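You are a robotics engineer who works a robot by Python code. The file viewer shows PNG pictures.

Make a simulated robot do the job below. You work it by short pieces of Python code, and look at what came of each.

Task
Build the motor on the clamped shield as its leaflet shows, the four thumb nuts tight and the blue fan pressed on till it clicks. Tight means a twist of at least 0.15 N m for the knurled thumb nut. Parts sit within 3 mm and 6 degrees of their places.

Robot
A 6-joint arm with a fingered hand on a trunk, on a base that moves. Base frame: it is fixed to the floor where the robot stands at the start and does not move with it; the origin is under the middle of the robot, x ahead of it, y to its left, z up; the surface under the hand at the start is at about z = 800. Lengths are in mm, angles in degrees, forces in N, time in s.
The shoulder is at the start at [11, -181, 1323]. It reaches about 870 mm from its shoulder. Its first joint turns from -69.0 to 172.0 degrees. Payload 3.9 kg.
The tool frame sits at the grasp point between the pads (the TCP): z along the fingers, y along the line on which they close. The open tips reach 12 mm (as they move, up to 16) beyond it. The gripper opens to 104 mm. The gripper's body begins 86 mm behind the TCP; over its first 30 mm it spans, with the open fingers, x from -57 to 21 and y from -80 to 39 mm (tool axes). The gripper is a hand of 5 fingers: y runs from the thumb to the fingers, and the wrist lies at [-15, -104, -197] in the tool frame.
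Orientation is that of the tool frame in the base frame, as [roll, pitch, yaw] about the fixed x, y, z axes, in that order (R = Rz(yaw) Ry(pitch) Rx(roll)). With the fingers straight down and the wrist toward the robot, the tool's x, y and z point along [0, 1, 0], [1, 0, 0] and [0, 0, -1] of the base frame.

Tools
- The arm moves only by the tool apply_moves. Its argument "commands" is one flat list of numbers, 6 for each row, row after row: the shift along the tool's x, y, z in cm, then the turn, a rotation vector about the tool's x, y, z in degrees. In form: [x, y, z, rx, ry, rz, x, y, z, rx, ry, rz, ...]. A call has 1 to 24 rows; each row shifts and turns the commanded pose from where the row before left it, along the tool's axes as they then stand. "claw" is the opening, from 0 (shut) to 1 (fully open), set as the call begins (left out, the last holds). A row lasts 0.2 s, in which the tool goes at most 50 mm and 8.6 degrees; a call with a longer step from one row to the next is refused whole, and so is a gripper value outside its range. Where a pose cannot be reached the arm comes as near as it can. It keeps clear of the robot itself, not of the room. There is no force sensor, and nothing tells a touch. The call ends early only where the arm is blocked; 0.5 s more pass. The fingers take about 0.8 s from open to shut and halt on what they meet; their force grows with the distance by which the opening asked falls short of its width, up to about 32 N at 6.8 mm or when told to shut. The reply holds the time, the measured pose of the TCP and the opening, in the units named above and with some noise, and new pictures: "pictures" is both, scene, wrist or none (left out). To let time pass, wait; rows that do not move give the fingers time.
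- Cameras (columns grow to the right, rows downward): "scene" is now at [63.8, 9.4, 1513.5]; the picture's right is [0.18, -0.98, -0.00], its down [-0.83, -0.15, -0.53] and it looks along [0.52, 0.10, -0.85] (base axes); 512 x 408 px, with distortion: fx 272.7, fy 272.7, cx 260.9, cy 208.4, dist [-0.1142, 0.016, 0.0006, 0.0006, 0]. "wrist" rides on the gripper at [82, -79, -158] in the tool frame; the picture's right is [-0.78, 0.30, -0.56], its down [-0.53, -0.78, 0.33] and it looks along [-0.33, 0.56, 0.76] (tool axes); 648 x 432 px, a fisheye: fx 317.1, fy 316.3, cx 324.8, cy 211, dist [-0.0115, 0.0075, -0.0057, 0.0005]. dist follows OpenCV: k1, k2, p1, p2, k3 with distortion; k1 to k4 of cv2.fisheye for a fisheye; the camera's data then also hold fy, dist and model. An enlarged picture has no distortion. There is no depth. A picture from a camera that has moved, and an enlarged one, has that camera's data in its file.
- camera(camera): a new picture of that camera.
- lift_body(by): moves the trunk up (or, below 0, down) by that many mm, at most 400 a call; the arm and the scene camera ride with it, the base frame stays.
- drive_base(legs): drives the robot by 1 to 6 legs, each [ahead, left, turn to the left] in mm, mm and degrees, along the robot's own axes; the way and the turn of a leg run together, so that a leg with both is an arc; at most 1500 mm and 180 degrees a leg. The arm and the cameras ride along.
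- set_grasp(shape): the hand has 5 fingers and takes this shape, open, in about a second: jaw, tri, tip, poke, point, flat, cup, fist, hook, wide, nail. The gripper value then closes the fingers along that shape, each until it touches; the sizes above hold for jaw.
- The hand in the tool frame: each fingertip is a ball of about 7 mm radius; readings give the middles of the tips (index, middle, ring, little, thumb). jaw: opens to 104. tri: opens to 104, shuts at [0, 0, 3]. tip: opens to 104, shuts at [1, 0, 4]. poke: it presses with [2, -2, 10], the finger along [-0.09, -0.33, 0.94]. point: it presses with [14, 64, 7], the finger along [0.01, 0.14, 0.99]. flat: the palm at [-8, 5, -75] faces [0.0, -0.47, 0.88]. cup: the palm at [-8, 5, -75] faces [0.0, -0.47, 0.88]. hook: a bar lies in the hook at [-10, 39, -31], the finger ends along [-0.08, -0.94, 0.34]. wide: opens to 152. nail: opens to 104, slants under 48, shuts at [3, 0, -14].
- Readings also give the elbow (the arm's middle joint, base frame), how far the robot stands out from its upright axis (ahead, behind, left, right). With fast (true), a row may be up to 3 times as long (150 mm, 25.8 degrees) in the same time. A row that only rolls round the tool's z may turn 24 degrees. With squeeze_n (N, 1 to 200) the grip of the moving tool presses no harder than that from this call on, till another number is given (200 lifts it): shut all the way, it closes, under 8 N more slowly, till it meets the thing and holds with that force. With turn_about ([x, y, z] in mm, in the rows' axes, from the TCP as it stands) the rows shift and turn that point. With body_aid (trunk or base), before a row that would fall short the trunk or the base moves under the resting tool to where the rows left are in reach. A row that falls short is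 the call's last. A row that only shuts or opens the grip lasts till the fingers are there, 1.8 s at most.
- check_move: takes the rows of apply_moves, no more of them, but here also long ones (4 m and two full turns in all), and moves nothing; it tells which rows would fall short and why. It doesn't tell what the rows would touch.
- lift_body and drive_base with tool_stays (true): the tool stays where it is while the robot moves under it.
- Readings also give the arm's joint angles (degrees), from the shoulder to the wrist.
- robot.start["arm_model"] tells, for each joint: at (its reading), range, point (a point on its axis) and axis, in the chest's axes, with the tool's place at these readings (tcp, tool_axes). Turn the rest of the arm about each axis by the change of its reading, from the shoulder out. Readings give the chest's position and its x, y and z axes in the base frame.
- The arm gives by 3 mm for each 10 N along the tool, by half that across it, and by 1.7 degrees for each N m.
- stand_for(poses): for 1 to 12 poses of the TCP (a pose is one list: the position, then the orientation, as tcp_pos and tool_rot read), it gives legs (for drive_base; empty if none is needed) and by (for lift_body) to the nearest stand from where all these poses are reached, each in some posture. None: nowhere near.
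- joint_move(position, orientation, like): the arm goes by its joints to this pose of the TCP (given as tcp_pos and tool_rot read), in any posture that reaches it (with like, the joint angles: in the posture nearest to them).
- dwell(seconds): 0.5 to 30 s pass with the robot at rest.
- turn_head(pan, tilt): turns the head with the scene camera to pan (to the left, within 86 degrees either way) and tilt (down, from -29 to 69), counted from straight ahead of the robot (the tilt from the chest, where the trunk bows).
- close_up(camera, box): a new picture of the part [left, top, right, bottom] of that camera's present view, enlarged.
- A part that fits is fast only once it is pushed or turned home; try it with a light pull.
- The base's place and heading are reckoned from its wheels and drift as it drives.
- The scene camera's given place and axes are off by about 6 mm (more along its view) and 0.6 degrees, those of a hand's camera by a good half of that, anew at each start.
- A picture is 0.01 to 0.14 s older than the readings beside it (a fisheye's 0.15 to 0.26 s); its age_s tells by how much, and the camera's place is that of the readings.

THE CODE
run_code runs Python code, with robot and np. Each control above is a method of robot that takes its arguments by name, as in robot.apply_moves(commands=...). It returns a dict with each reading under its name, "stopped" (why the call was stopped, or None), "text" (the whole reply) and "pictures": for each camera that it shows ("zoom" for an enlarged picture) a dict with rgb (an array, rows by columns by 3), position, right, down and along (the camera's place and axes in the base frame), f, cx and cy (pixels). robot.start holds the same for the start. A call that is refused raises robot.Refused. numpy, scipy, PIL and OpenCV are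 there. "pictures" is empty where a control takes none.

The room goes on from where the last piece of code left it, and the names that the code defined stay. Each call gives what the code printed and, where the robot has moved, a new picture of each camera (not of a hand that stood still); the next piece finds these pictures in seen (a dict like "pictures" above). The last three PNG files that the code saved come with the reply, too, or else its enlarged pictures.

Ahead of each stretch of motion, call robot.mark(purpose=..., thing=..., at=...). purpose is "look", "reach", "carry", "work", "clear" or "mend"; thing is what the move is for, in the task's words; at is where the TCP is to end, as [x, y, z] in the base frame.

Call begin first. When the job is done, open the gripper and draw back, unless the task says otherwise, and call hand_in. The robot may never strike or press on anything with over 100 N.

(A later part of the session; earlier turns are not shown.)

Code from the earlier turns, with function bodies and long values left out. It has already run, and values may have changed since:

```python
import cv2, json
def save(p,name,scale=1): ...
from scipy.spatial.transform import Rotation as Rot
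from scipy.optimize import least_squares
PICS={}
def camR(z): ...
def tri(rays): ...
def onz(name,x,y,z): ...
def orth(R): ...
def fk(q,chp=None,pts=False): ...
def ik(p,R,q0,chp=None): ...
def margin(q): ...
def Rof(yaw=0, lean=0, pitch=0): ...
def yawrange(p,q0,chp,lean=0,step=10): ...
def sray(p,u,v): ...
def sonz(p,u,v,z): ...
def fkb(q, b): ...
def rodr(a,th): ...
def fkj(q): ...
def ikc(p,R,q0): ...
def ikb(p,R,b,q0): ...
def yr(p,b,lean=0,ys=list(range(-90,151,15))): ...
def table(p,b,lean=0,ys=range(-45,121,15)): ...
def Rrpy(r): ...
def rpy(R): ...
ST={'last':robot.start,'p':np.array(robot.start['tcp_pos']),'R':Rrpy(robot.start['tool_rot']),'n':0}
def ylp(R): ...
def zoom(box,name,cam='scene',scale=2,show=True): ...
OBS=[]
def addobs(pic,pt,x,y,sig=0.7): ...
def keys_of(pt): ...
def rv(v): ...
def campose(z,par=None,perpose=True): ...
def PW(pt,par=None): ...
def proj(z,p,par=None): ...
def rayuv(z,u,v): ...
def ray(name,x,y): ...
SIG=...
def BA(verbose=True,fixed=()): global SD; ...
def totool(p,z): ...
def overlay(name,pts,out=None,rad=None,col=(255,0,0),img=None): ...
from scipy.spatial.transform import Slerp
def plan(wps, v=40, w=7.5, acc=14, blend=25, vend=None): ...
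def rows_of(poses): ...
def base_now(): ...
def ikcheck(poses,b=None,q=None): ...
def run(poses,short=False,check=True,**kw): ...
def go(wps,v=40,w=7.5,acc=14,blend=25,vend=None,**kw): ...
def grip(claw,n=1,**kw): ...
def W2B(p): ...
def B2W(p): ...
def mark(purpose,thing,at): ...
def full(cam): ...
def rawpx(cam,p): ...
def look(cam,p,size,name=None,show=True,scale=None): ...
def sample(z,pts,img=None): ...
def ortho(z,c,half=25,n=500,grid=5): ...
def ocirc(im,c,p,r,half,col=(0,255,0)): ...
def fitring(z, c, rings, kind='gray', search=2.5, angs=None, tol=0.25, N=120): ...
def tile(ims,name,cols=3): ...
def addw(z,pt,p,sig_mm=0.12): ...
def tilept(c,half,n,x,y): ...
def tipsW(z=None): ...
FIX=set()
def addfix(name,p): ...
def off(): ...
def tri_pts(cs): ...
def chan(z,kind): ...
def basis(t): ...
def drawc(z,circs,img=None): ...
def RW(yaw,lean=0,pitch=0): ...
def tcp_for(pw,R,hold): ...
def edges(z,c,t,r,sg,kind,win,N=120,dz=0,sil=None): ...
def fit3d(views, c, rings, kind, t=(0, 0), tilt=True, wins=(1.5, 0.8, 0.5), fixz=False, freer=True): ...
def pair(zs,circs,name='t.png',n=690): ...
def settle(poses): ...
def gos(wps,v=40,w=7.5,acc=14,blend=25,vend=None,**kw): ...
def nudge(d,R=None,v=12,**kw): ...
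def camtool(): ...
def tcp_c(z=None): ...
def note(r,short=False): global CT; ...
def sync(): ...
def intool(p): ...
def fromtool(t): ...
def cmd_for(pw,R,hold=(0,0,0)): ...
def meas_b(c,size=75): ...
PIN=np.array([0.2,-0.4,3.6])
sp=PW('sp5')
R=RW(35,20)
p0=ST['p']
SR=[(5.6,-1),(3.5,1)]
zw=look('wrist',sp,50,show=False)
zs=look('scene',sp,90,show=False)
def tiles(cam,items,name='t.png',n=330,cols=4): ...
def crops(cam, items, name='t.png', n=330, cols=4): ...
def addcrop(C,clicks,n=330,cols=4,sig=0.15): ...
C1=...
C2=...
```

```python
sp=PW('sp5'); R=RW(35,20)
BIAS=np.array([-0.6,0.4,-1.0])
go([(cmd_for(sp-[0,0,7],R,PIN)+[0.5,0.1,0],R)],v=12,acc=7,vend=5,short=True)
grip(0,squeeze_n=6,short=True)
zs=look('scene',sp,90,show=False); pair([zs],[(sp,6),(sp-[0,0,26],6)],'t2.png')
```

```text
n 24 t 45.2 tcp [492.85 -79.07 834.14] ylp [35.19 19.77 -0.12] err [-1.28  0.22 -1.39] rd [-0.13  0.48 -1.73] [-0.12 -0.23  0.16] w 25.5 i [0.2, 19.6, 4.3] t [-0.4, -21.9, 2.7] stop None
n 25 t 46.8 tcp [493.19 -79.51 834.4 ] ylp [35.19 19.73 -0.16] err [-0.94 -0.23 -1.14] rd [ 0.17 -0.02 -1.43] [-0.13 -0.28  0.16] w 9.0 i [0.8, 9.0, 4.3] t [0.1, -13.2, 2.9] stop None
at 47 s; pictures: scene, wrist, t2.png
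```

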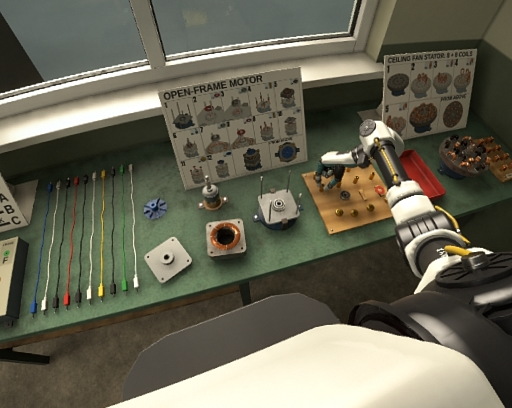

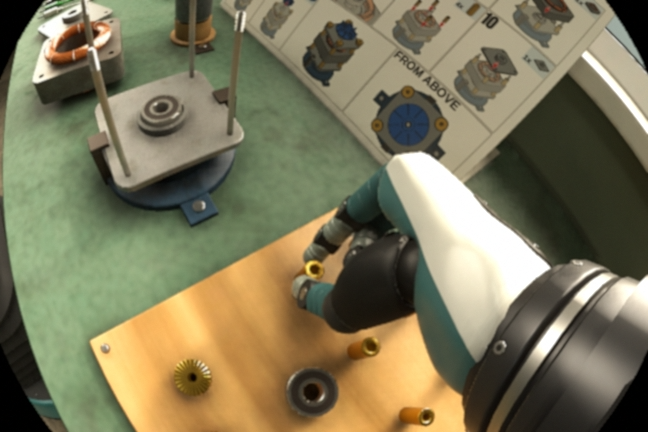

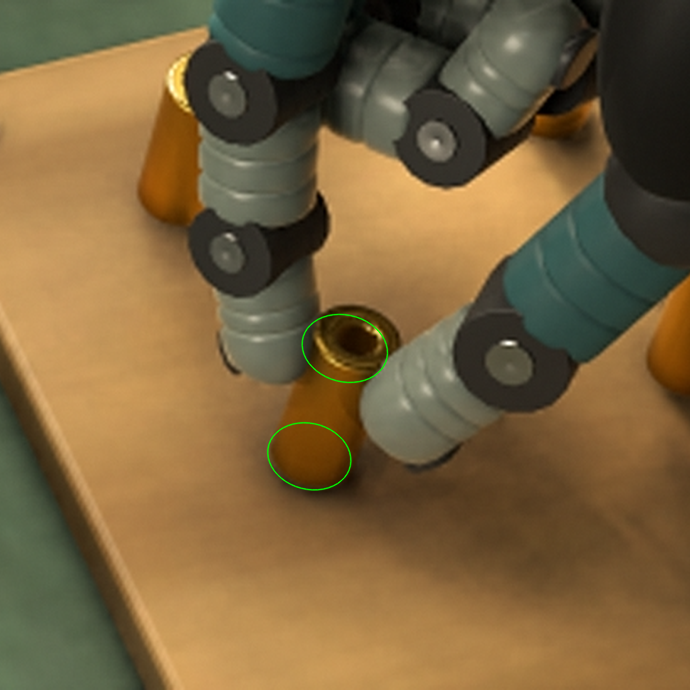

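```python
PIN=np.array([0.4,-1.8,3.6])
rod=PW('rodFR_top'); R=RW(68,20); p0=ST['p']
mark('carry','spacer',cmd_for(np.r_[rod[:2],862],R,PIN))
gos([(p0+[0,0,45],ST['R']),(cmd_for(rod+[0,-50,42],R,PIN),RW(58,20)),(cmd_for(rod+[0,0,42],R,PIN),R),(cmd_for(rod+[0,0,27],R,PIN),R)],v=34,acc=8,blend=[20,30,8,0],vend=7)
c=fromtool(PIN)
zw=look('wrist',c-[0,0,8],60,show=False);zs=look('scene',c-[0,0,12],70,show=False)
pair([zw,zs],[(c+[0,0,7],6),(c-[0,0,19],6),(rod,1.5,(0,0),(255,0,0)),(rod-[0,0,15],2.5,(0,0),(255,0,0))])
```

```text
n 26 t 49.7 tcp [498.58  38.59 970.43] ylp [67.8  20.    0.16] err [-1.3   1.22 -1.43] rd [-1.38  1.13 -2.06] [-0.14  0.06 -0.13] w 8.6 i [1.2, 10.3, 4.5] t [0.7, -13.8, 2.5] stop None
   q [34.0, 25.3, 0.0, 80.2, 67.3, -109.6, -43.3] tips [[-8.2, -2.2, -53.5], [-25.0, -6.0, -62.1], [-36.1, -6.5, -67.3]] base [-4.8, 274.0, 4.8] chest [-27.8, 266.4, 1322.5]
at 50 s; pictures: scene, wrist, t.png
```

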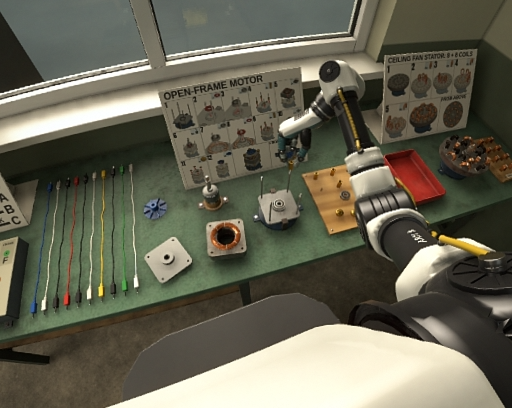

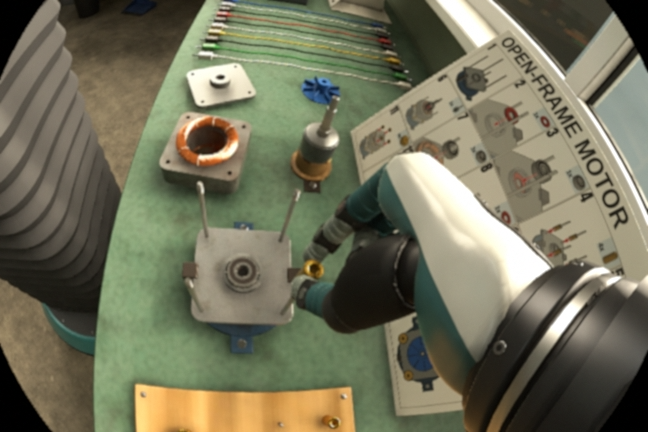

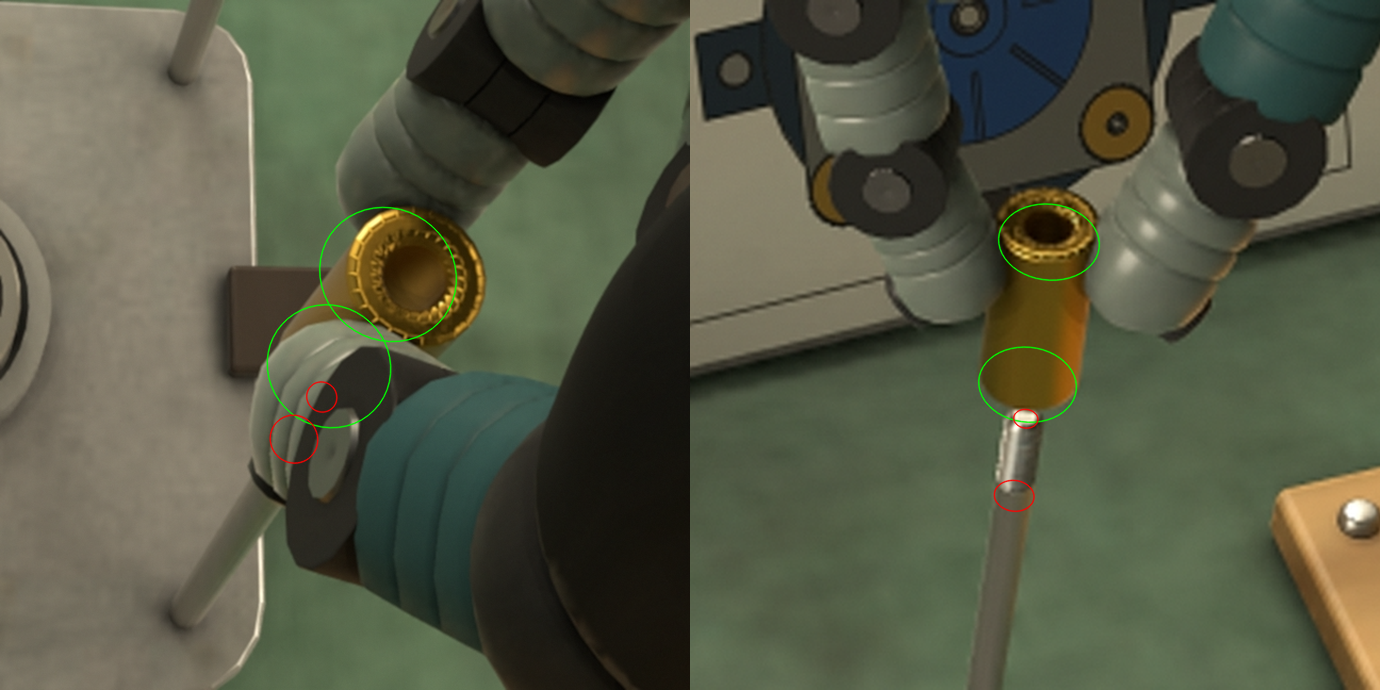

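```python
TH72=np.linspace(0,2*np.pi,72,endpoint=False); CIRC=np.stack([np.cos(TH72),np.sin(TH72),0*TH72],-1)
def rim(x,prof):
    B=basis(x[3:5]); return x[:3]+np.concatenate([CIRC*r+[0,0,dz] for r,dz in prof])@B.T
def getch(z,kind):
    d=z.setdefault('_ch',{})
    if kind not in d: d[kind]=cv2.GaussianBlur(chan(z,kind),(0,0),0.8)
    return d[kind]
def hull_edges(z,x,prof,kind,win,thr,inside,N=160):
    u=proj(z,rim(x,prof)); H=cv2.convexHull(u.astype(np.float32))[:,0].astype(float); H=np.r_[H,H[:1]]
    seg=np.diff(H,axis=0); L=np.linalg.norm(seg,axis=1); S=np.r_[0,np.cumsum(L)]; s=np.linspace(0,S[-1],N,endpoint=False)
    i=np.clip(np.searchsorted(S,s,side='right')-1,0,len(L)-1); e=H[i]+seg[i]*((s-S[i])/L[i])[:,None]
    n=np.stack([seg[i,1],-seg[i,0]],-1)/L[i][:,None]; n*=np.sign(((e-u.mean(0))*n).sum(1))[:,None]
    o,R=campose(z); k=z['f']/((x[:3]-o)@R[:,2]); img=getch(z,kind)
    d=np.arange(-win,win+.001,0.05); h=max(0.15,1.2/k)
    def smp(dd):
        q=(e+n*k*dd[...,None]).astype(np.float32); return cv2.remap(img,q[...,0],q[...,1],cv2.INTER_LINEAR,borderMode=cv2.BORDER_REPLICATE)
    D=np.repeat(d[:,None],N,1); G=smp(D-h)-smp(D+h); G[smp(D-3*h)<inside]=0
    j=G.argmax(0); ok=(j>0)&(j<len(d)-1)&(G.max(0)>thr)
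    return (e+n*k*d[j][:,None])[ok],n[ok],k
def fitsolid(views,c,prof,kind,t=(0,0),thr=15,inside=-1e9,wins=(3,1.5,.7,.5),prior_t=0.002,free=None,extra=None):
    x=np.r_[c,t].astype(float); x0=x.copy()
    for win in wins:
        E=[(z,)+hull_edges(z,x,prof,kind,win,thr,inside) for z in views]
        def f(x):
            P3=rim(x,prof); return np.concatenate([((e*n).sum(1)-(n@proj(z,P3).T).max(1))/k for z,e,n,k in E])
        def g(x):
            r=[f(x),np.repeat((x[3:5]-x0[3:5])*prior_t,30)]
            if free is not None: r.append(np.repeat((x-x0)[[i for i in range(5) if i not in free]]*.1,300))
            if extra is not None: r.append(extra(x))
            return np.concatenate(r)
        x=least_squares(g,x,loss='cauchy',f_scale=max(0.12,win/6)).x
    r=f(x); return x,[len(e[1]) for e in E],round(float((np.abs(r)<0.2).mean()),2),E
def showfit(zs,E,circs,name='t.png',n=690):
    ims=[]
    for z in zs:
        z2=dict(z); s=z2['scale']=n/z['rgb'].shape[0]; im=drawc(z2,circs)
        for zz,e,nn,k in E:
            if zz is z:
                for q in e: cv2.circle(im,tuple(np.round((q+.5)*s-.5).astype(int).tolist()),1,(0,255,255),-1)
        m=max((im.shape[1]-n)//2,0); ims.append(im[:,m:m+n])
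    tile(ims,name,2)
# spacer length from the picture of it standing on the board
z0=[z for z in PICS.values() if z['cam']=='scene' and z['pose']==23 and z['name']==C2[0][1]['name']][0]
for L in (25.5,26,26.5,27):
    prof=[(5.5,0),(6,-.5),(6,-L+.5),(5.5,-L)]
    x,nn,q,E=fitsolid([z0],PW('sp5'),prof,'brass',free=[0,1],thr=8,wins=(1,.6,.5)); print(L,x-np.r_[PW('sp5'),0,0],nn,q)
SPP=[(5.5,0),(6,-.5),(6,-25.5),(5.5,-26)]
x,nn,q,E=fitsolid([zw,zs],c+[1.5,-.5,8],SPP,'brass',inside=110); bot=x[:3]-26*basis(x[3:5])[:,2]; print(x,nn,q,'bottom',bot,'rod',rod)
showfit([zw,zs],E,[(x[:3],5.5,x[3:5]),(x[:3],3.7,x[3:5]),(bot,5.8,x[3:5]),(rod,1.5,(0,0),(255,0,0))])
```

```text
25.5 [ 0.18 -0.25 -0.    0.    0.01] [122] 0.91
26 [-0.37  0.14  0.    0.03  0.04] [144] 0.83
26.5 [ 0.01 -0.15  0.01  0.07  0.11] [151] 0.91
27 [ 0.18 -0.27  0.02 -0.02 -0.02] [153] 0.96
[500.47  35.39 975.39   0.6    6.25] [58, 102] 0.72 bottom [497.64  35.66 949.54] rod [498.59  34.95 940.61]
at 50 s; pictures: t.png
```

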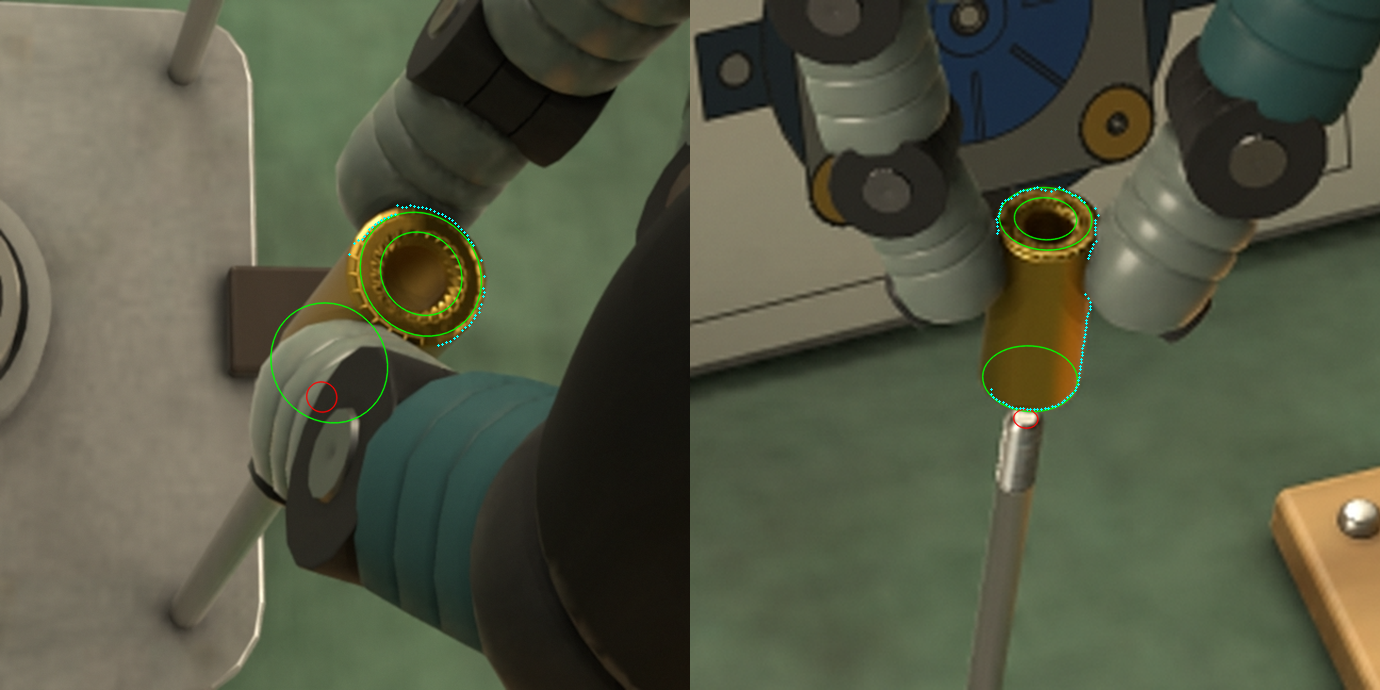

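```python
for L in (25,25.5,26,26.5,27):
    prof=[(5.5,0),(6,-.5),(6,-L+.5),(5.5,-L)]
    x,nn,q,E=fitsolid([zw,zs],[500.4,35.4,975.4],prof,'brass',inside=60,thr=12,t=(0,3),wins=(1.5,1,.6,.5)); bot=x[:3]-L*basis(x[3:5])[:,2]; print(L,x,nn,q,'bottom',bot)
    if L==26: keep=(x,E,bot)
x,E,bot=keep
showfit([zw,zs],E,[(x[:3],5.5,x[3:5]),(x[:3],3.7,x[3:5]),(bot,5.8,x[3:5]),(rod,1.5,(0,0),(255,0,0))])
zz=look('wrist',PW('sp6')-[0,0,13],50,show=False)
z1=look('wrist',PW('sp5')-[0,0,26],30,show=False)
pair([z1,z0],[(PW('sp5')-[0,0,26],6),(PW('sp5'),5.5),(PW('sp1')-[0,0,26],6),(PW('sp1'),5.5)],'t2.png')
```

```text
25 [500.36  35.25 975.54  -0.03   3.81] [76, 98] 0.78 bottom [498.7   35.24 950.6 ]
25.5 [500.43  35.29 975.59   0.2    5.08] [75, 102] 0.77 bottom [498.17  35.38 950.19]
26 [500.43  35.21 975.78   1.51   6.93] [72, 130] 0.84 bottom [497.29  35.9  949.98]
26.5 [500.41  35.24 975.62   0.66   5.23] [75, 129] 0.83 bottom [497.99  35.54 949.24]
27 [500.4   35.31 975.54  -0.22   3.93] [73, 129] 0.84 bottom [498.55  35.21 948.61]
at 50 s; pictures: t.png, t2.png
```

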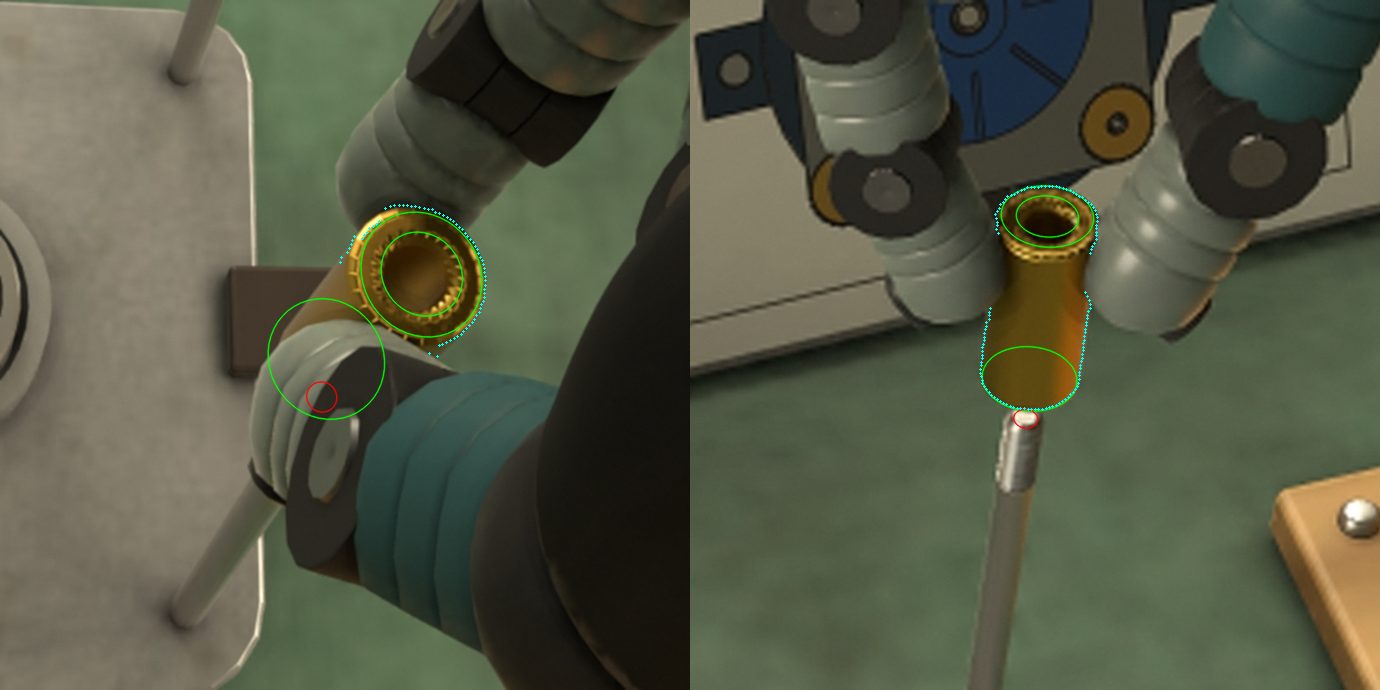

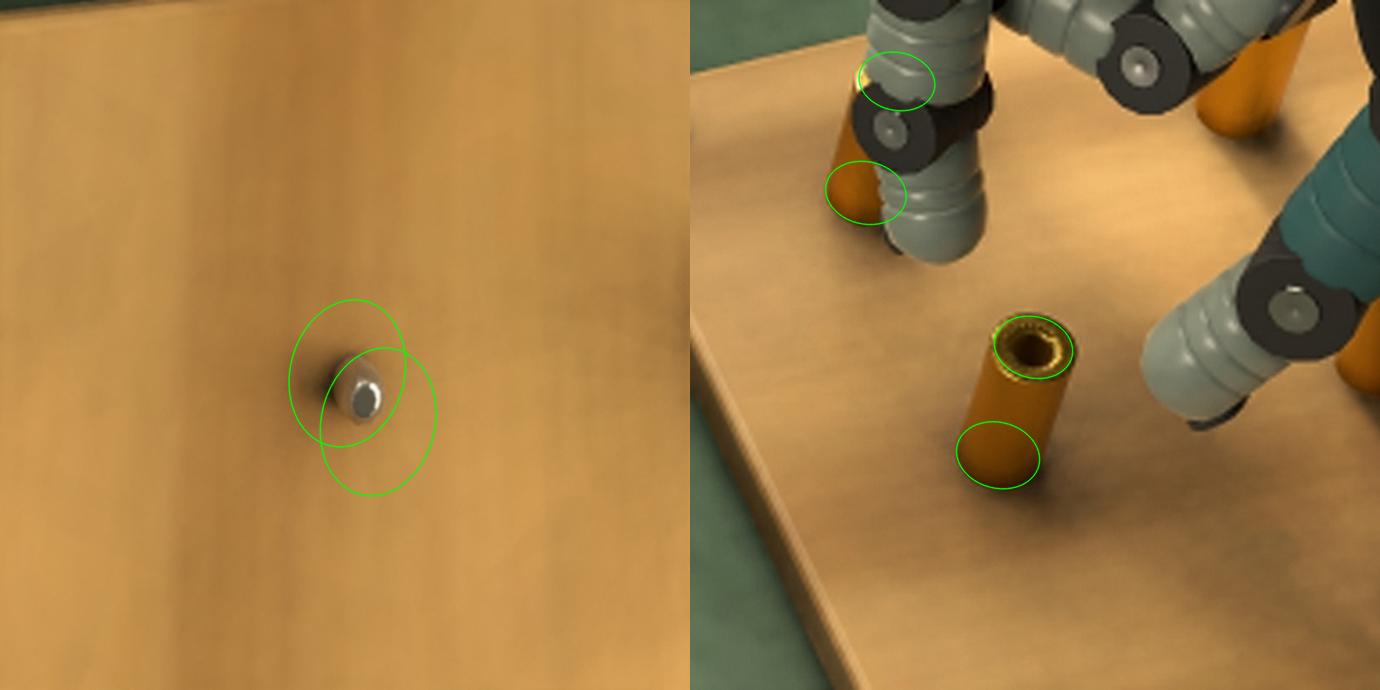

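```python
SPP=[(5.6,0),(6.15,-.5),(6.15,-26.3),(5.6,-26.8)]
def meas_sp(c0,t=(0,0),name='t.png',rod=None,show=True):
    zw=look('wrist',c0-[0,0,12],60,show=False);zs=look('scene',c0-[0,0,16],70,show=False)
    x,nn,q,E=fitsolid([zw,zs],c0,SPP,'brass',inside=50,thr=10,t=t,wins=(2.5,1.5,1,.6,.5)); bot=x[:3]-26.4*basis(x[3:5])[:,2]
    print('top',x,nn,q,'bottom',bot,'tool',intool(x[:3]),('off',bot-rod) if rod is not None else '')
    cs=[(x[:3],5.5,x[3:5]),(x[:3],3.7,x[3:5]),(bot,5.8,x[3:5])]
    if rod is not None: cs+=[(rod-[0,0,h],r,(0,0),(255,0,0)) for h,r in((0,1.5),(20,2.5),(40,2.5))]
    if show: showfit([zw,zs],E,cs,name)
    return x,bot
SPT=intool(np.array([500.4,35.3,975.4])); print(SPT)
nudge([0,-0.2,-15],v=6,short=True)
x,bot=meas_sp(fromtool(SPT),(0,4),rod=rod)
```

```text
[ 0.85 -1.3  -4.98]
n 27 t 50.8 tcp [499.84  37.7  955.77] ylp [67.78 20.05  0.09] err [-0.04  0.53 -1.09] rd [-0.38  1.33  0.44] [-0.06  0.08 -0.17] w 8.7 i [1.2, 10.3, 4.5] t [0.7, -13.8, 2.5] stop None
top [501.67  34.96 959.62  -0.1    3.7 ] [74, 126] 0.72 bottom [499.97  34.92 933.27] tool [ 0.65 -0.78 -3.86] ('off', array([ 1.38, -0.03, -7.34]))
at 51 s; pictures: scene, wrist, t.png
```

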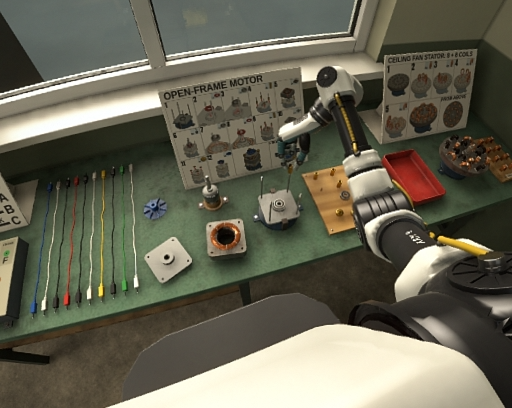

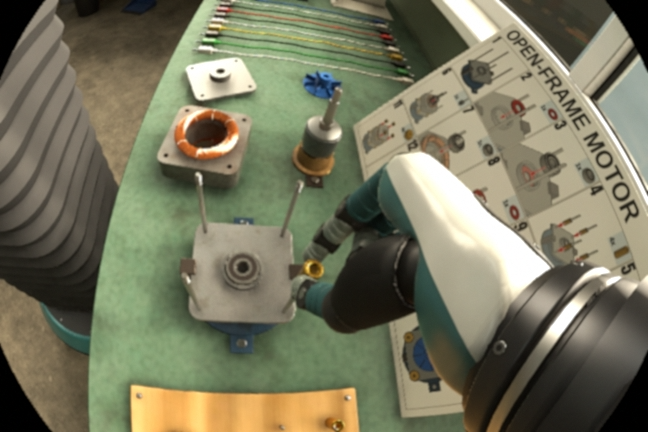

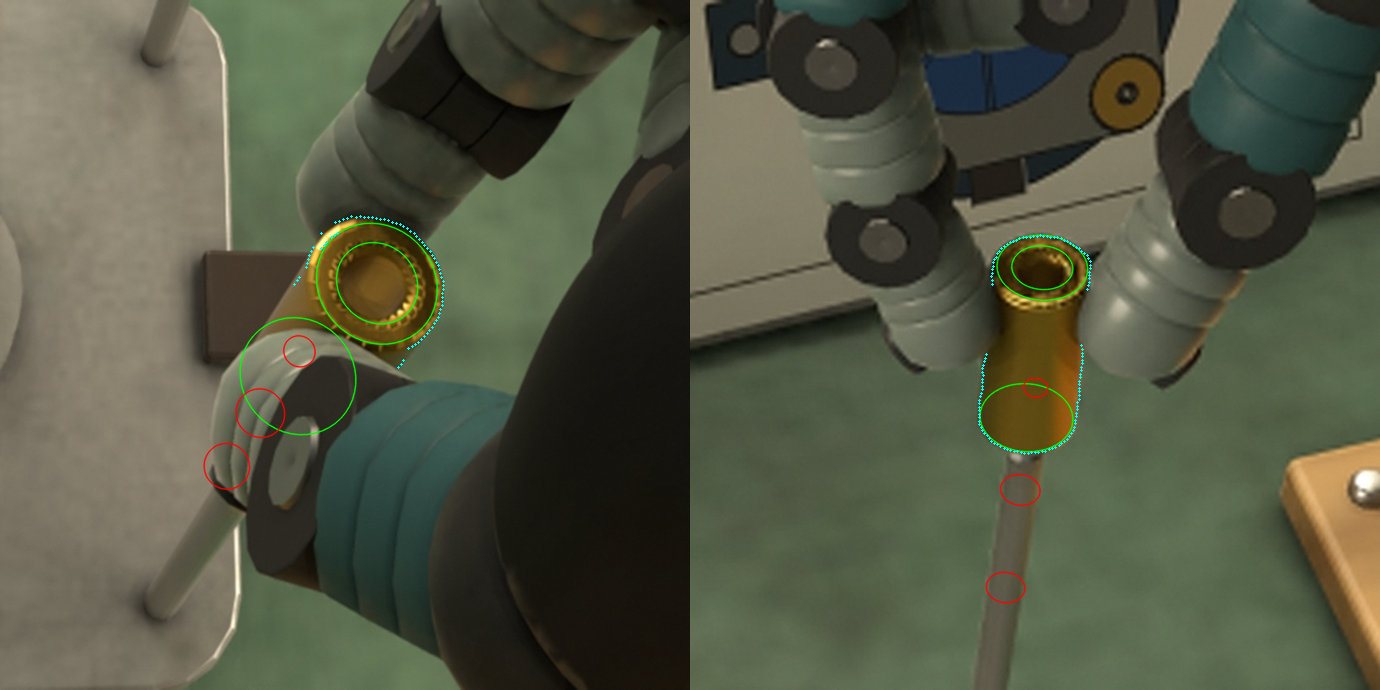

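```python
p0=ST['p']; R=ST['R']
go([(p0+[-2.0,0.1,-16],R),(p0+[-2.0,0.1,-89.5],R)],v=18,acc=6,vend=5,blend=4,short=True)
x,bot=meas_sp(fromtool(SPT),(0,1),rod=PW('rodFR_top'))
```

```text
n 28 t 52.9 tcp [496.49  39.29 867.75] ylp [67.78 20.01  0.08] err [-1.4   2.02  0.39] rd [-1.08  0.53 -0.36] [-0.06  0.04 -0.18] w 7.7 i [1.6, 8.1, 4.3] t [-0.6, -14.1, 2.4] stop None
top [499.29  35.5  872.02  -0.18   0.77] [66, 84] 0.72 bottom [498.93  35.41 845.62] tool [-0.42 -1.39 -4.69] ('off', array([  0.34,   0.47, -95.  ]))
at 53 s; pictures: scene, wrist, t.png
```

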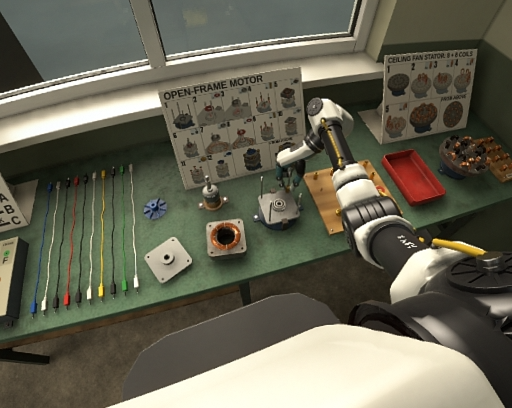

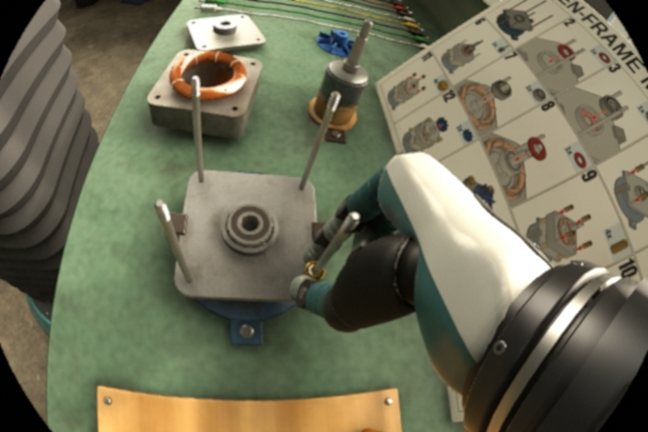

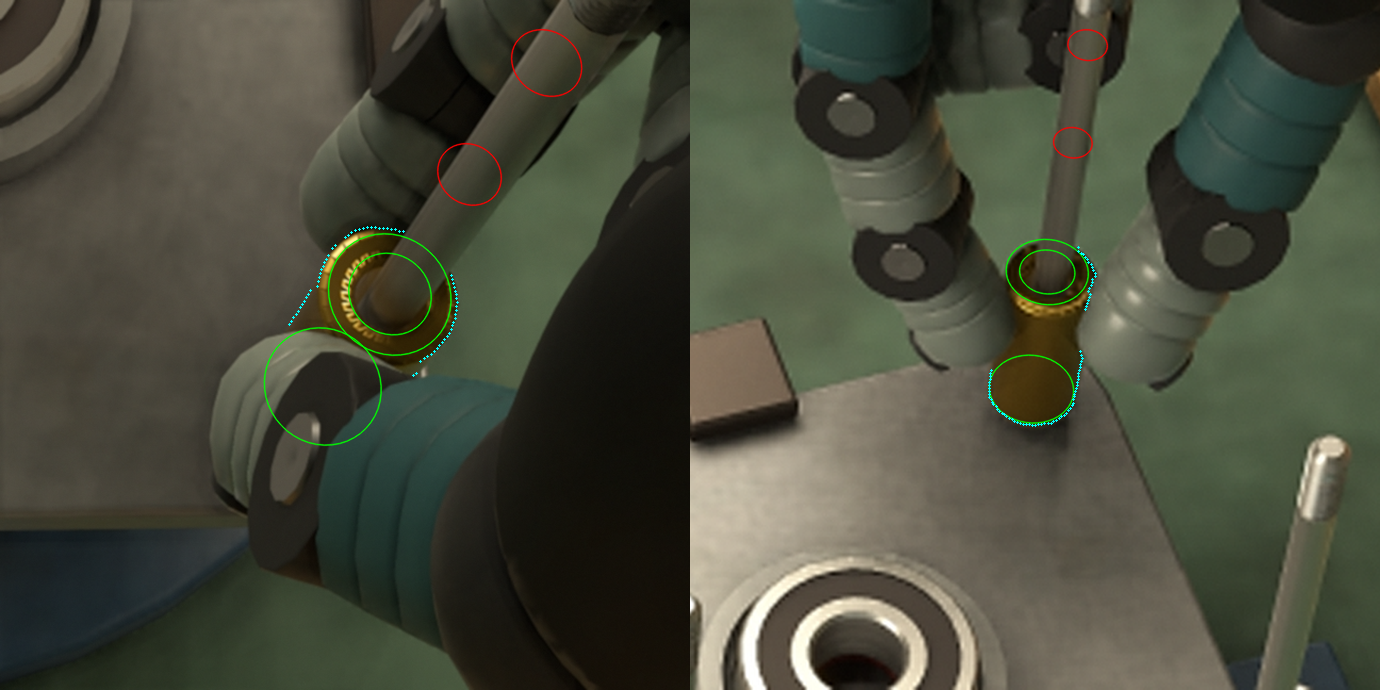

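```python
def chain(name,pts,step=7):
    out=[]
    for a,b in zip(pts[:-1],pts[1:]):
        a=np.array(a,float);b=np.array(b,float); n=max(1,int(np.linalg.norm(b[:3]-a[:3])/step))
        out+=[(name,a+(b-a)*k/n) for k in range(n+1)]
    return out
def hand(wid,shape='tip'):
    h=wid/2+7; S=[]
    pip=np.interp(h,[10,29,58],[37,41,45]); dip=np.interp(h,[10,29,58],[21,38,53]); ip=np.interp(h,[10,29,58],[24,37.5,53])
    S+=chain('index',[(8,30,-76,11),(4,pip,-32,9.5),(2,dip,-9,8.5),(0.5,h,3.7,7)])
    S+=chain('thumb',[(4,-22,-88,15),(4,-28-.1*h,-70,18),(1,-32-.3*h,-45,13),(0,-ip,-16.5,11.5),(0,-h-1,2.5,8)])
    if shape=='tip':
        S+=chain('middle',[(-10,30,-78,11),(-9,32,-32,9.5),(-9,5,-30,9.5),(-9,-4,-47,7.5)])
    else: S+=chain('middle',[(-10,30,-78,11),(-10,pip+4,-32,9.5),(-10,dip+4,-9,8.5),(-10,h,3.7,7)])
    if shape in('tip','tri'):
        S+=chain('ring',[(-29,27,-80,11),(-27,28,-35,9.5),(-26,2,-38,9),(-25,-7,-56,7.5)])
        S+=chain('little',[(-47,20,-86,11),(-43,22,-47,9),(-39,0,-47,8.5),(-37,-8,-62,7.5)])
    else:
        S+=chain('ring',[(-29,27,-80,11),(-28,pip+4,-35,9.5),(-28,dip+4,-12,8.5),(-28,h,0,7)])
        S+=chain('little',[(-47,20,-86,11),(-45,pip,-48,9),(-43,h,-19,7)])
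    for x in(6,-18,-42): S+=chain('palm',[(x,22,-86,15),(x,-10,-100,16),(x*0.8-3,-45,-118,19)],10)
    S+=chain('wrist',[(-15,-66,-145,38),(-15,-104,-197,50),(-15,-125,-225,50)],15)
    S+=chain('cam',[(88,-89,-171,26),(20,-100,-175,14)],15)
    return [s[0] for s in S],np.array([s[1] for s in S])
OBST={}
def setobst():
    for k in('FL','FR','NL','NR'): OBST['rod'+k]=(*PW('rod%s_top'%k)[:2],2.5,PW('rodFL_top')[2])
setobst()
OBST['plate']=(458.8,75,50,843); OBST['clampN']=(405,75,12,852);OBST['clampF']=(512,75,12,852);OBST['seat']=(458.8,75,21,853.5)
for k in(1,2,3,6,7,8): OBST['sp%d'%k]=(*PW('sp%d'%k)[:2],6,838.2)
OBST['sp4']=(543,-260,6,838.2)
for k in(1,2,3,4): OBST['n%d'%k]=(*PW('n%d'%k)[:2],11.3,825)
OBST['brg2']=(*PW('brg2')[:2],16,822.2);OBST['w2']=(*PW('w2')[:2],15,822)
OBST['board']=(458,-170,170,812); OBST['rotor']=(548,250,24,895);OBST['shaft']=(548,250,6,950);OBST['stator']=(403,243,66,856)
def clear(poses,wid,shape='tip',skip=(),extra=None,top=4,first=True):
    names,S=hand(wid,shape)
    if extra is not None: names=names+['held']*len(extra); S=np.r_[S,extra]
    ps=([(ST['p'],ST['R'])] if first else [])+list(poses); D=[]
    for (p,R),(q,Q) in zip(ps[:-1],ps[1:]):
        sl=Slerp([0,1],Rot.from_matrix([R,Q])); n=max(1,int(np.linalg.norm(q-p)/5))
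        D+=[(p+(q-p)*k/n,sl([k/n]).as_matrix()[0]) for k in range(1,n+1)]
    best={}
    for i,(p,R) in enumerate(D):
        W=B2W(p+BIAS)+S[:,:3]@R.T
        for k,(x,y,r,zt) in list(OBST.items())+[('leaflet',(0,0,0,0))]:
            if k in skip: continue
            if k=='leaflet': d=((620-W[:,0])+0.55*(W[:,2]-800))*0.876-S[:,3]
            else:
                dr=np.hypot(W[:,0]-x,W[:,1]-y)-r; dz=W[:,2]-zt
                d=np.where((dr>0)&(dz>0),np.hypot(dr,dz),np.maximum(dr,dz))-S[:,3]
            j=d.argmin()
            if k not in best or d[j]<best[k][0]: best[k]=(round(float(d[j]),1),names[j],round(i/len(D),2))
    out=sorted(best.items(),key=lambda kv:kv[1][0])[:top]; print('clear',out); return out[0][1][0]
def release_rows(n=2): return [(ST['p'],ST['R'])]*n
p0=ST['p'];R0_=ST['R']; sp=PW('sp1'); R=RW(22,20)
path=plan([(p0+[26,-10,12],R0_),(cmd_for(np.array([538,-25,885]),R,PIN),RW(52,20)),(cmd_for(sp+[0,0,40],R,PIN),R),(cmd_for(sp+[0,0,13],R,PIN),R)],v=32,acc=9,blend=[12,25,14,0],vend=8)
clear(path,26); print(ikcheck(path))
```

```text
clear [('rodFR', (10.6, 'thumb', 0.0)), ('clampF', (11.1, 'index', 0.0)), ('sp1', (11.2, 'thumb', 0.96)), ('plate', (17.8, 'index', 0.0))]
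{'margin': np.float64(15.5), 'sing': 39, 'err': np.float64(0.0), 'dq': np.float64(7.9), 'q': array([ 28.,  33.,   0.,  59.,  66., -70., -33.])}
at 53 s; pictures: none, as the robot has not moved
```

```python
mark('clear','spacer',p0+[26,-10,12])
run([(p0,R0_)],claw=0.26,short=True)
mark('reach','spacer',cmd_for(sp-[0,0,7],R,PIN))
run(settle(path),short=True)
OBST['spFR']=(*PW('rodFR_top')[:2],6,868.2)
def meas_top(pt,name='t.png'):
    sp=PW(pt) if isinstance(pt,str) else pt
    zw=look('wrist',sp,50,show=False);zs=look('scene',sp,90,show=False)
    a=fit3d([zw],sp,[(6.0,-1,-0.5,'far','brass'),(3.7,0,0,None,'log')],'log',tilt=False,fixz=True,wins=(2,1,.5)); print(a,a[0]-sp,'pinch off',a[0]-fromtool(PIN))
    pair([zw,zs],[(a[0],5.6),(a[0],3.7),(sp,0.3,(0,0),(255,0,0))],name); return a[0]
spm=meas_top('sp1')
look('scene',np.r_[PW('rodFR_b')[:2],860],90,'s_chk',scale=1.2)
```

```text
n 29 t 54.5 tcp [496.17  39.2  867.8 ] ylp [67.76 20.03  0.09] err [-1.71  1.94  0.44] rd [-1.28  0.53 -0.36] [-0.06  0.06 -0.19] w 25.8 i [0.2, 21.3, 3.8] t [-0.4, -22.5, 3.2] stop None
n 30 t 57.4 tcp [544.52 -79.38 854.64] ylp [22.36 20.01 -0.25] err [-0.5   0.04 -0.82] rd [ 0.68 -0.17 -0.66] [ 0.1  -0.21  0.3 ] w 25.8 i [0.2, 21.3, 3.8] t [-0.4, -22.5, 3.2] stop None
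(array([543.95, -80.59, 838.22]), array([-0.,  0.]), array([5.96, 3.7 ]), 0.78) [ 0.29 -0.65  0.  ] pinch off [  0.19  -0.28 -13.17]
at 57 s; pictures: scene, wrist, t.png, s_chk.png
```

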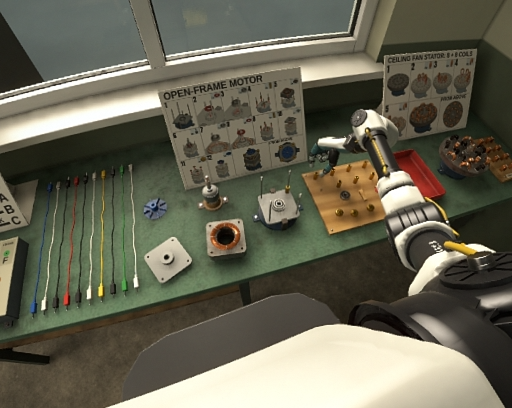

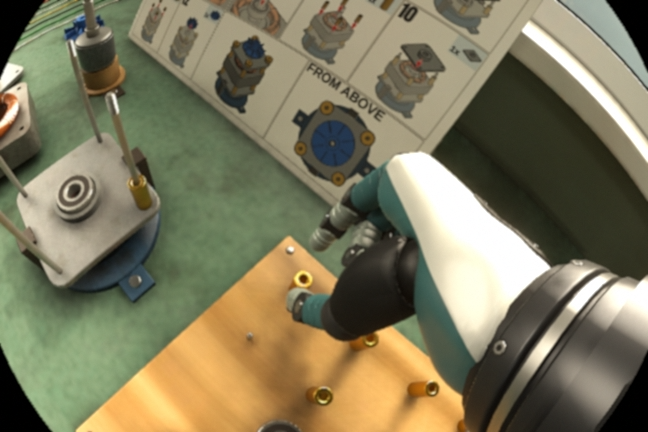

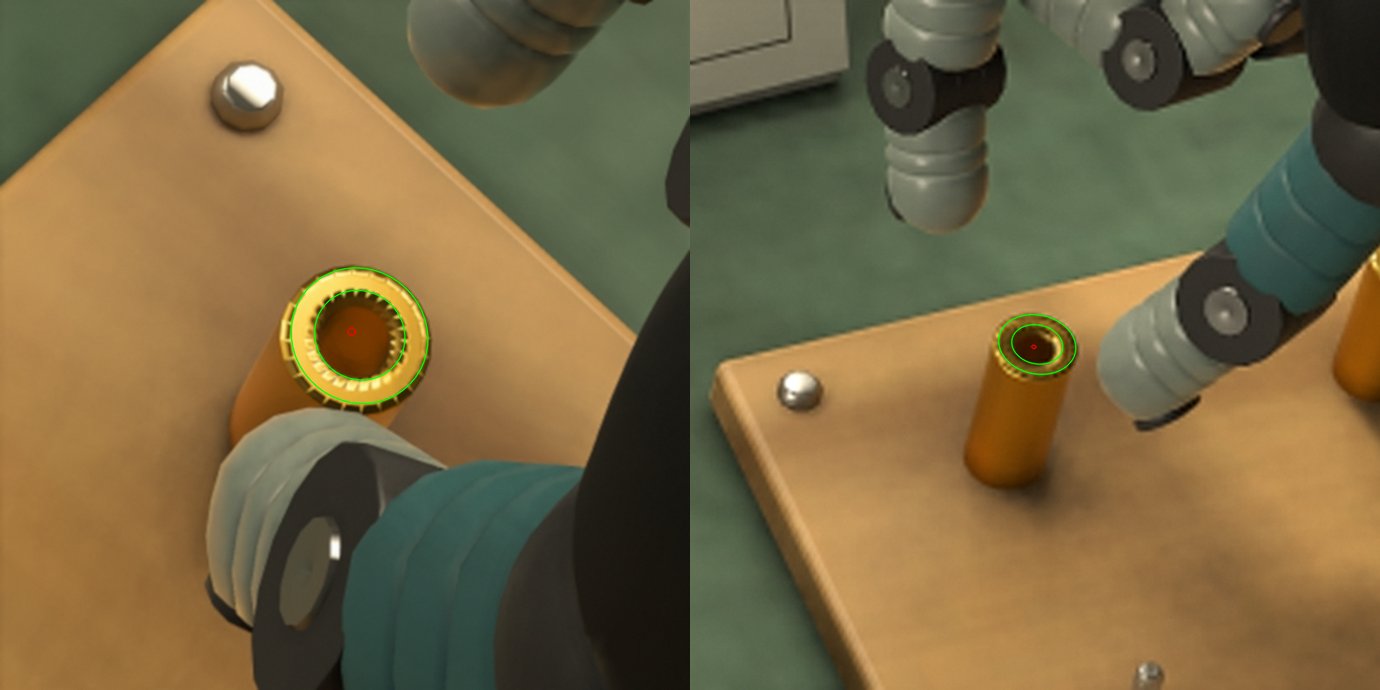

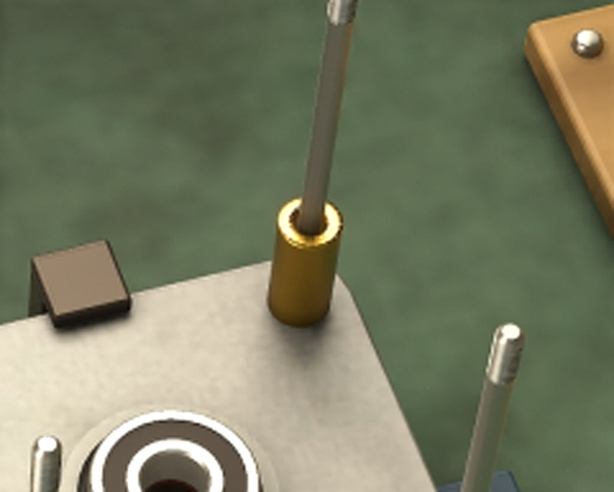

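```python
def held_sp(lean):
    u=np.array([np.sin(np.radians(lean)),0,-np.cos(np.radians(lean))]); return np.array([np.r_[PIN+u*h,6] for h in(2,-5,-13)])
go([(ST['p']+[0.2,-0.1,-20.2],None)],v=12,acc=7,vend=5,short=True)
grip(0,squeeze_n=6,short=True)
del OBST['sp1']
rod=PW('rodFL_top'); R=RW(68,20); p0=ST['p']
mark('carry','spacer',cmd_for(np.r_[rod[:2],862],R,PIN))
path=plan([(p0+[0,0,50],ST['R']),(cmd_for(np.array([525,-5,985]),R,PIN),RW(45,20)),(cmd_for(rod+[0,0,44],R,PIN),R),(cmd_for(rod+[0,0,26],R,PIN),R)],v=36,acc=8,blend=[22,35,9,0],vend=7)
if clear(path,10,extra=held_sp(20),skip=['board'])>3: run(settle(path),short=True)
x,bot=meas_sp(fromtool([0.7,-1.2,-4.4]),(0,1),rod=rod)
```

```text
n 31 t 58.5 tcp [544.28 -79.36 834.97] ylp [21.85 20.21 -0.17] err [-0.94  0.16 -0.29] rd [-0.62  0.23 -0.36] [ 0.25 -0.07 -0.19] w 25.8 i [0.2, 21.3, 3.8] t [-0.4, -22.5, 3.2] stop None
n 32 t 60.1 tcp [543.84 -79.08 834.64] ylp [21.85 20.19 -0.14] err [-1.38  0.44 -0.62] rd [-1.02  0.53 -0.66] [ 0.23 -0.05 -0.18] w 7.5 i [0.9, 10.9, 3.6] t [0.2, -11.4, 2.8] stop None
clear [('rodFL', (7.0, 'held', 0.98)), ('rodFR', (28.5, 'held', 0.7)), ('sp2', (30.7, 'ring', 0.0)), ('sp6', (40.1, 'thumb', 0.0))]
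n 33 t 63.2 tcp [499.17 119.01 969.66] ylp [68.13 20.13  0.04] err [-1.   1.7 -1.2] rd [ 1.64  0.09 -0.56] [0.01 0.14 0.16] w 7.4 i [0.9, 10.9, 3.6] t [0.2, -11.4, 2.8] stop None
top [500.59 116.65 977.07  -0.79   1.69] [82, 117] 0.67 bottom [499.81 116.28 950.69] tool [ 2.36 -0.58 -7.03] ('off', array([ 0.97,  1.39, 10.07]))
at 63 s; pictures: scene, wrist, t.png
```

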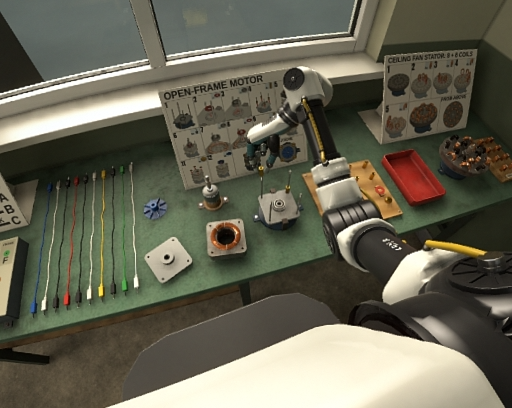

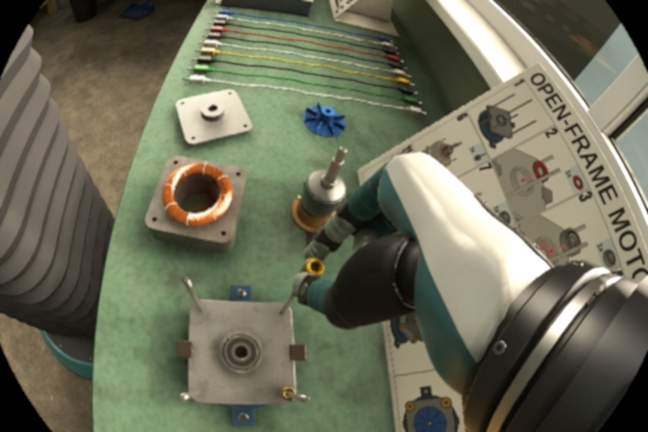

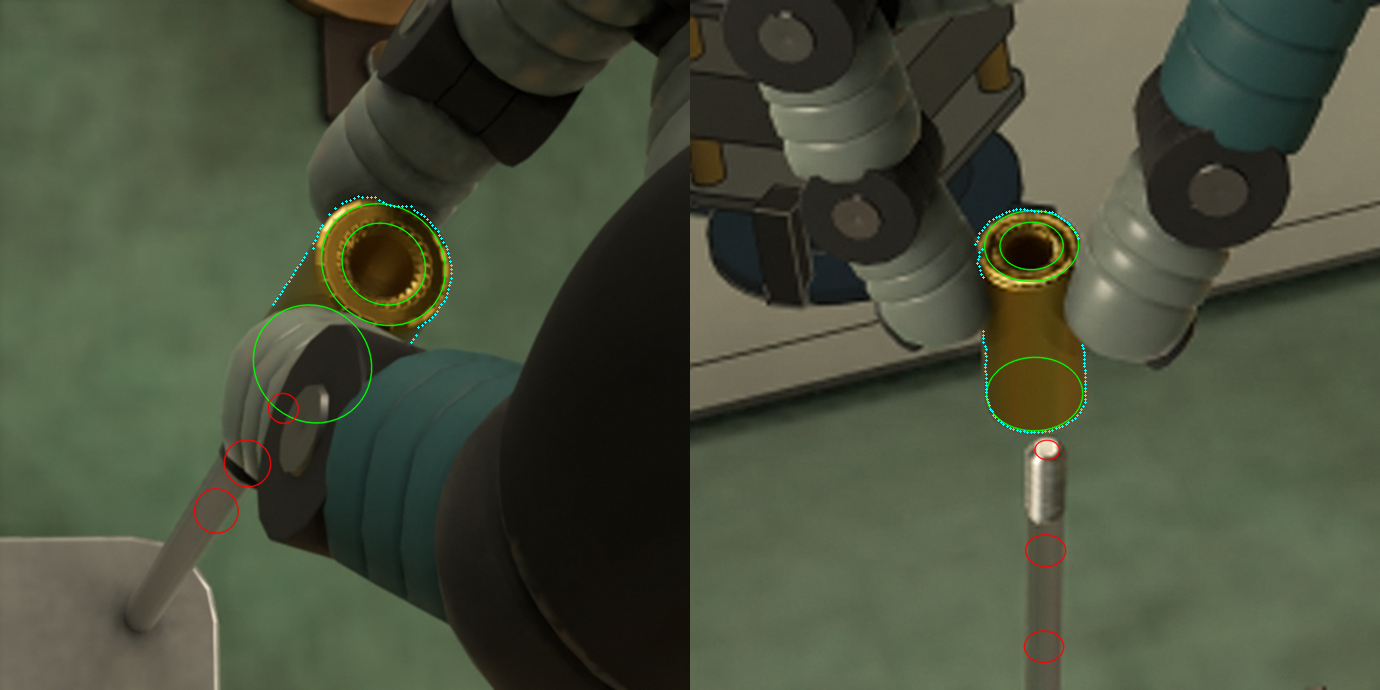

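```python
SPT=intool(x[:3]); p0=ST['p']
gos([(p0+[-1.3,-1.0,-5],None),(p0+[-1.3,-1.0,-16],None)],v=6,acc=5,vend=4,blend=1,short=True)
x,bot=meas_sp(fromtool(SPT),x[3:5],rod=rod)
```

```text
n 34 t 64.5 tcp [497.63 117.37 955.51] ylp [67.94 20.17  0.22] err [-1.24  1.07  0.65] rd [ 0.04 -0.71  0.94] [-0.13  0.24  0.04] w 7.4 i [0.9, 10.9, 3.6] t [0.2, -11.4, 2.8] stop None
top [499.39 115.67 960.17  -1.14   1.96] [62, 120] 0.69 bottom [498.49 115.15 933.79] tool [ 1.34  0.15 -4.47] ('off', array([-0.35,  0.26, -6.82]))
at 65 s; pictures: scene, wrist, t.png
```

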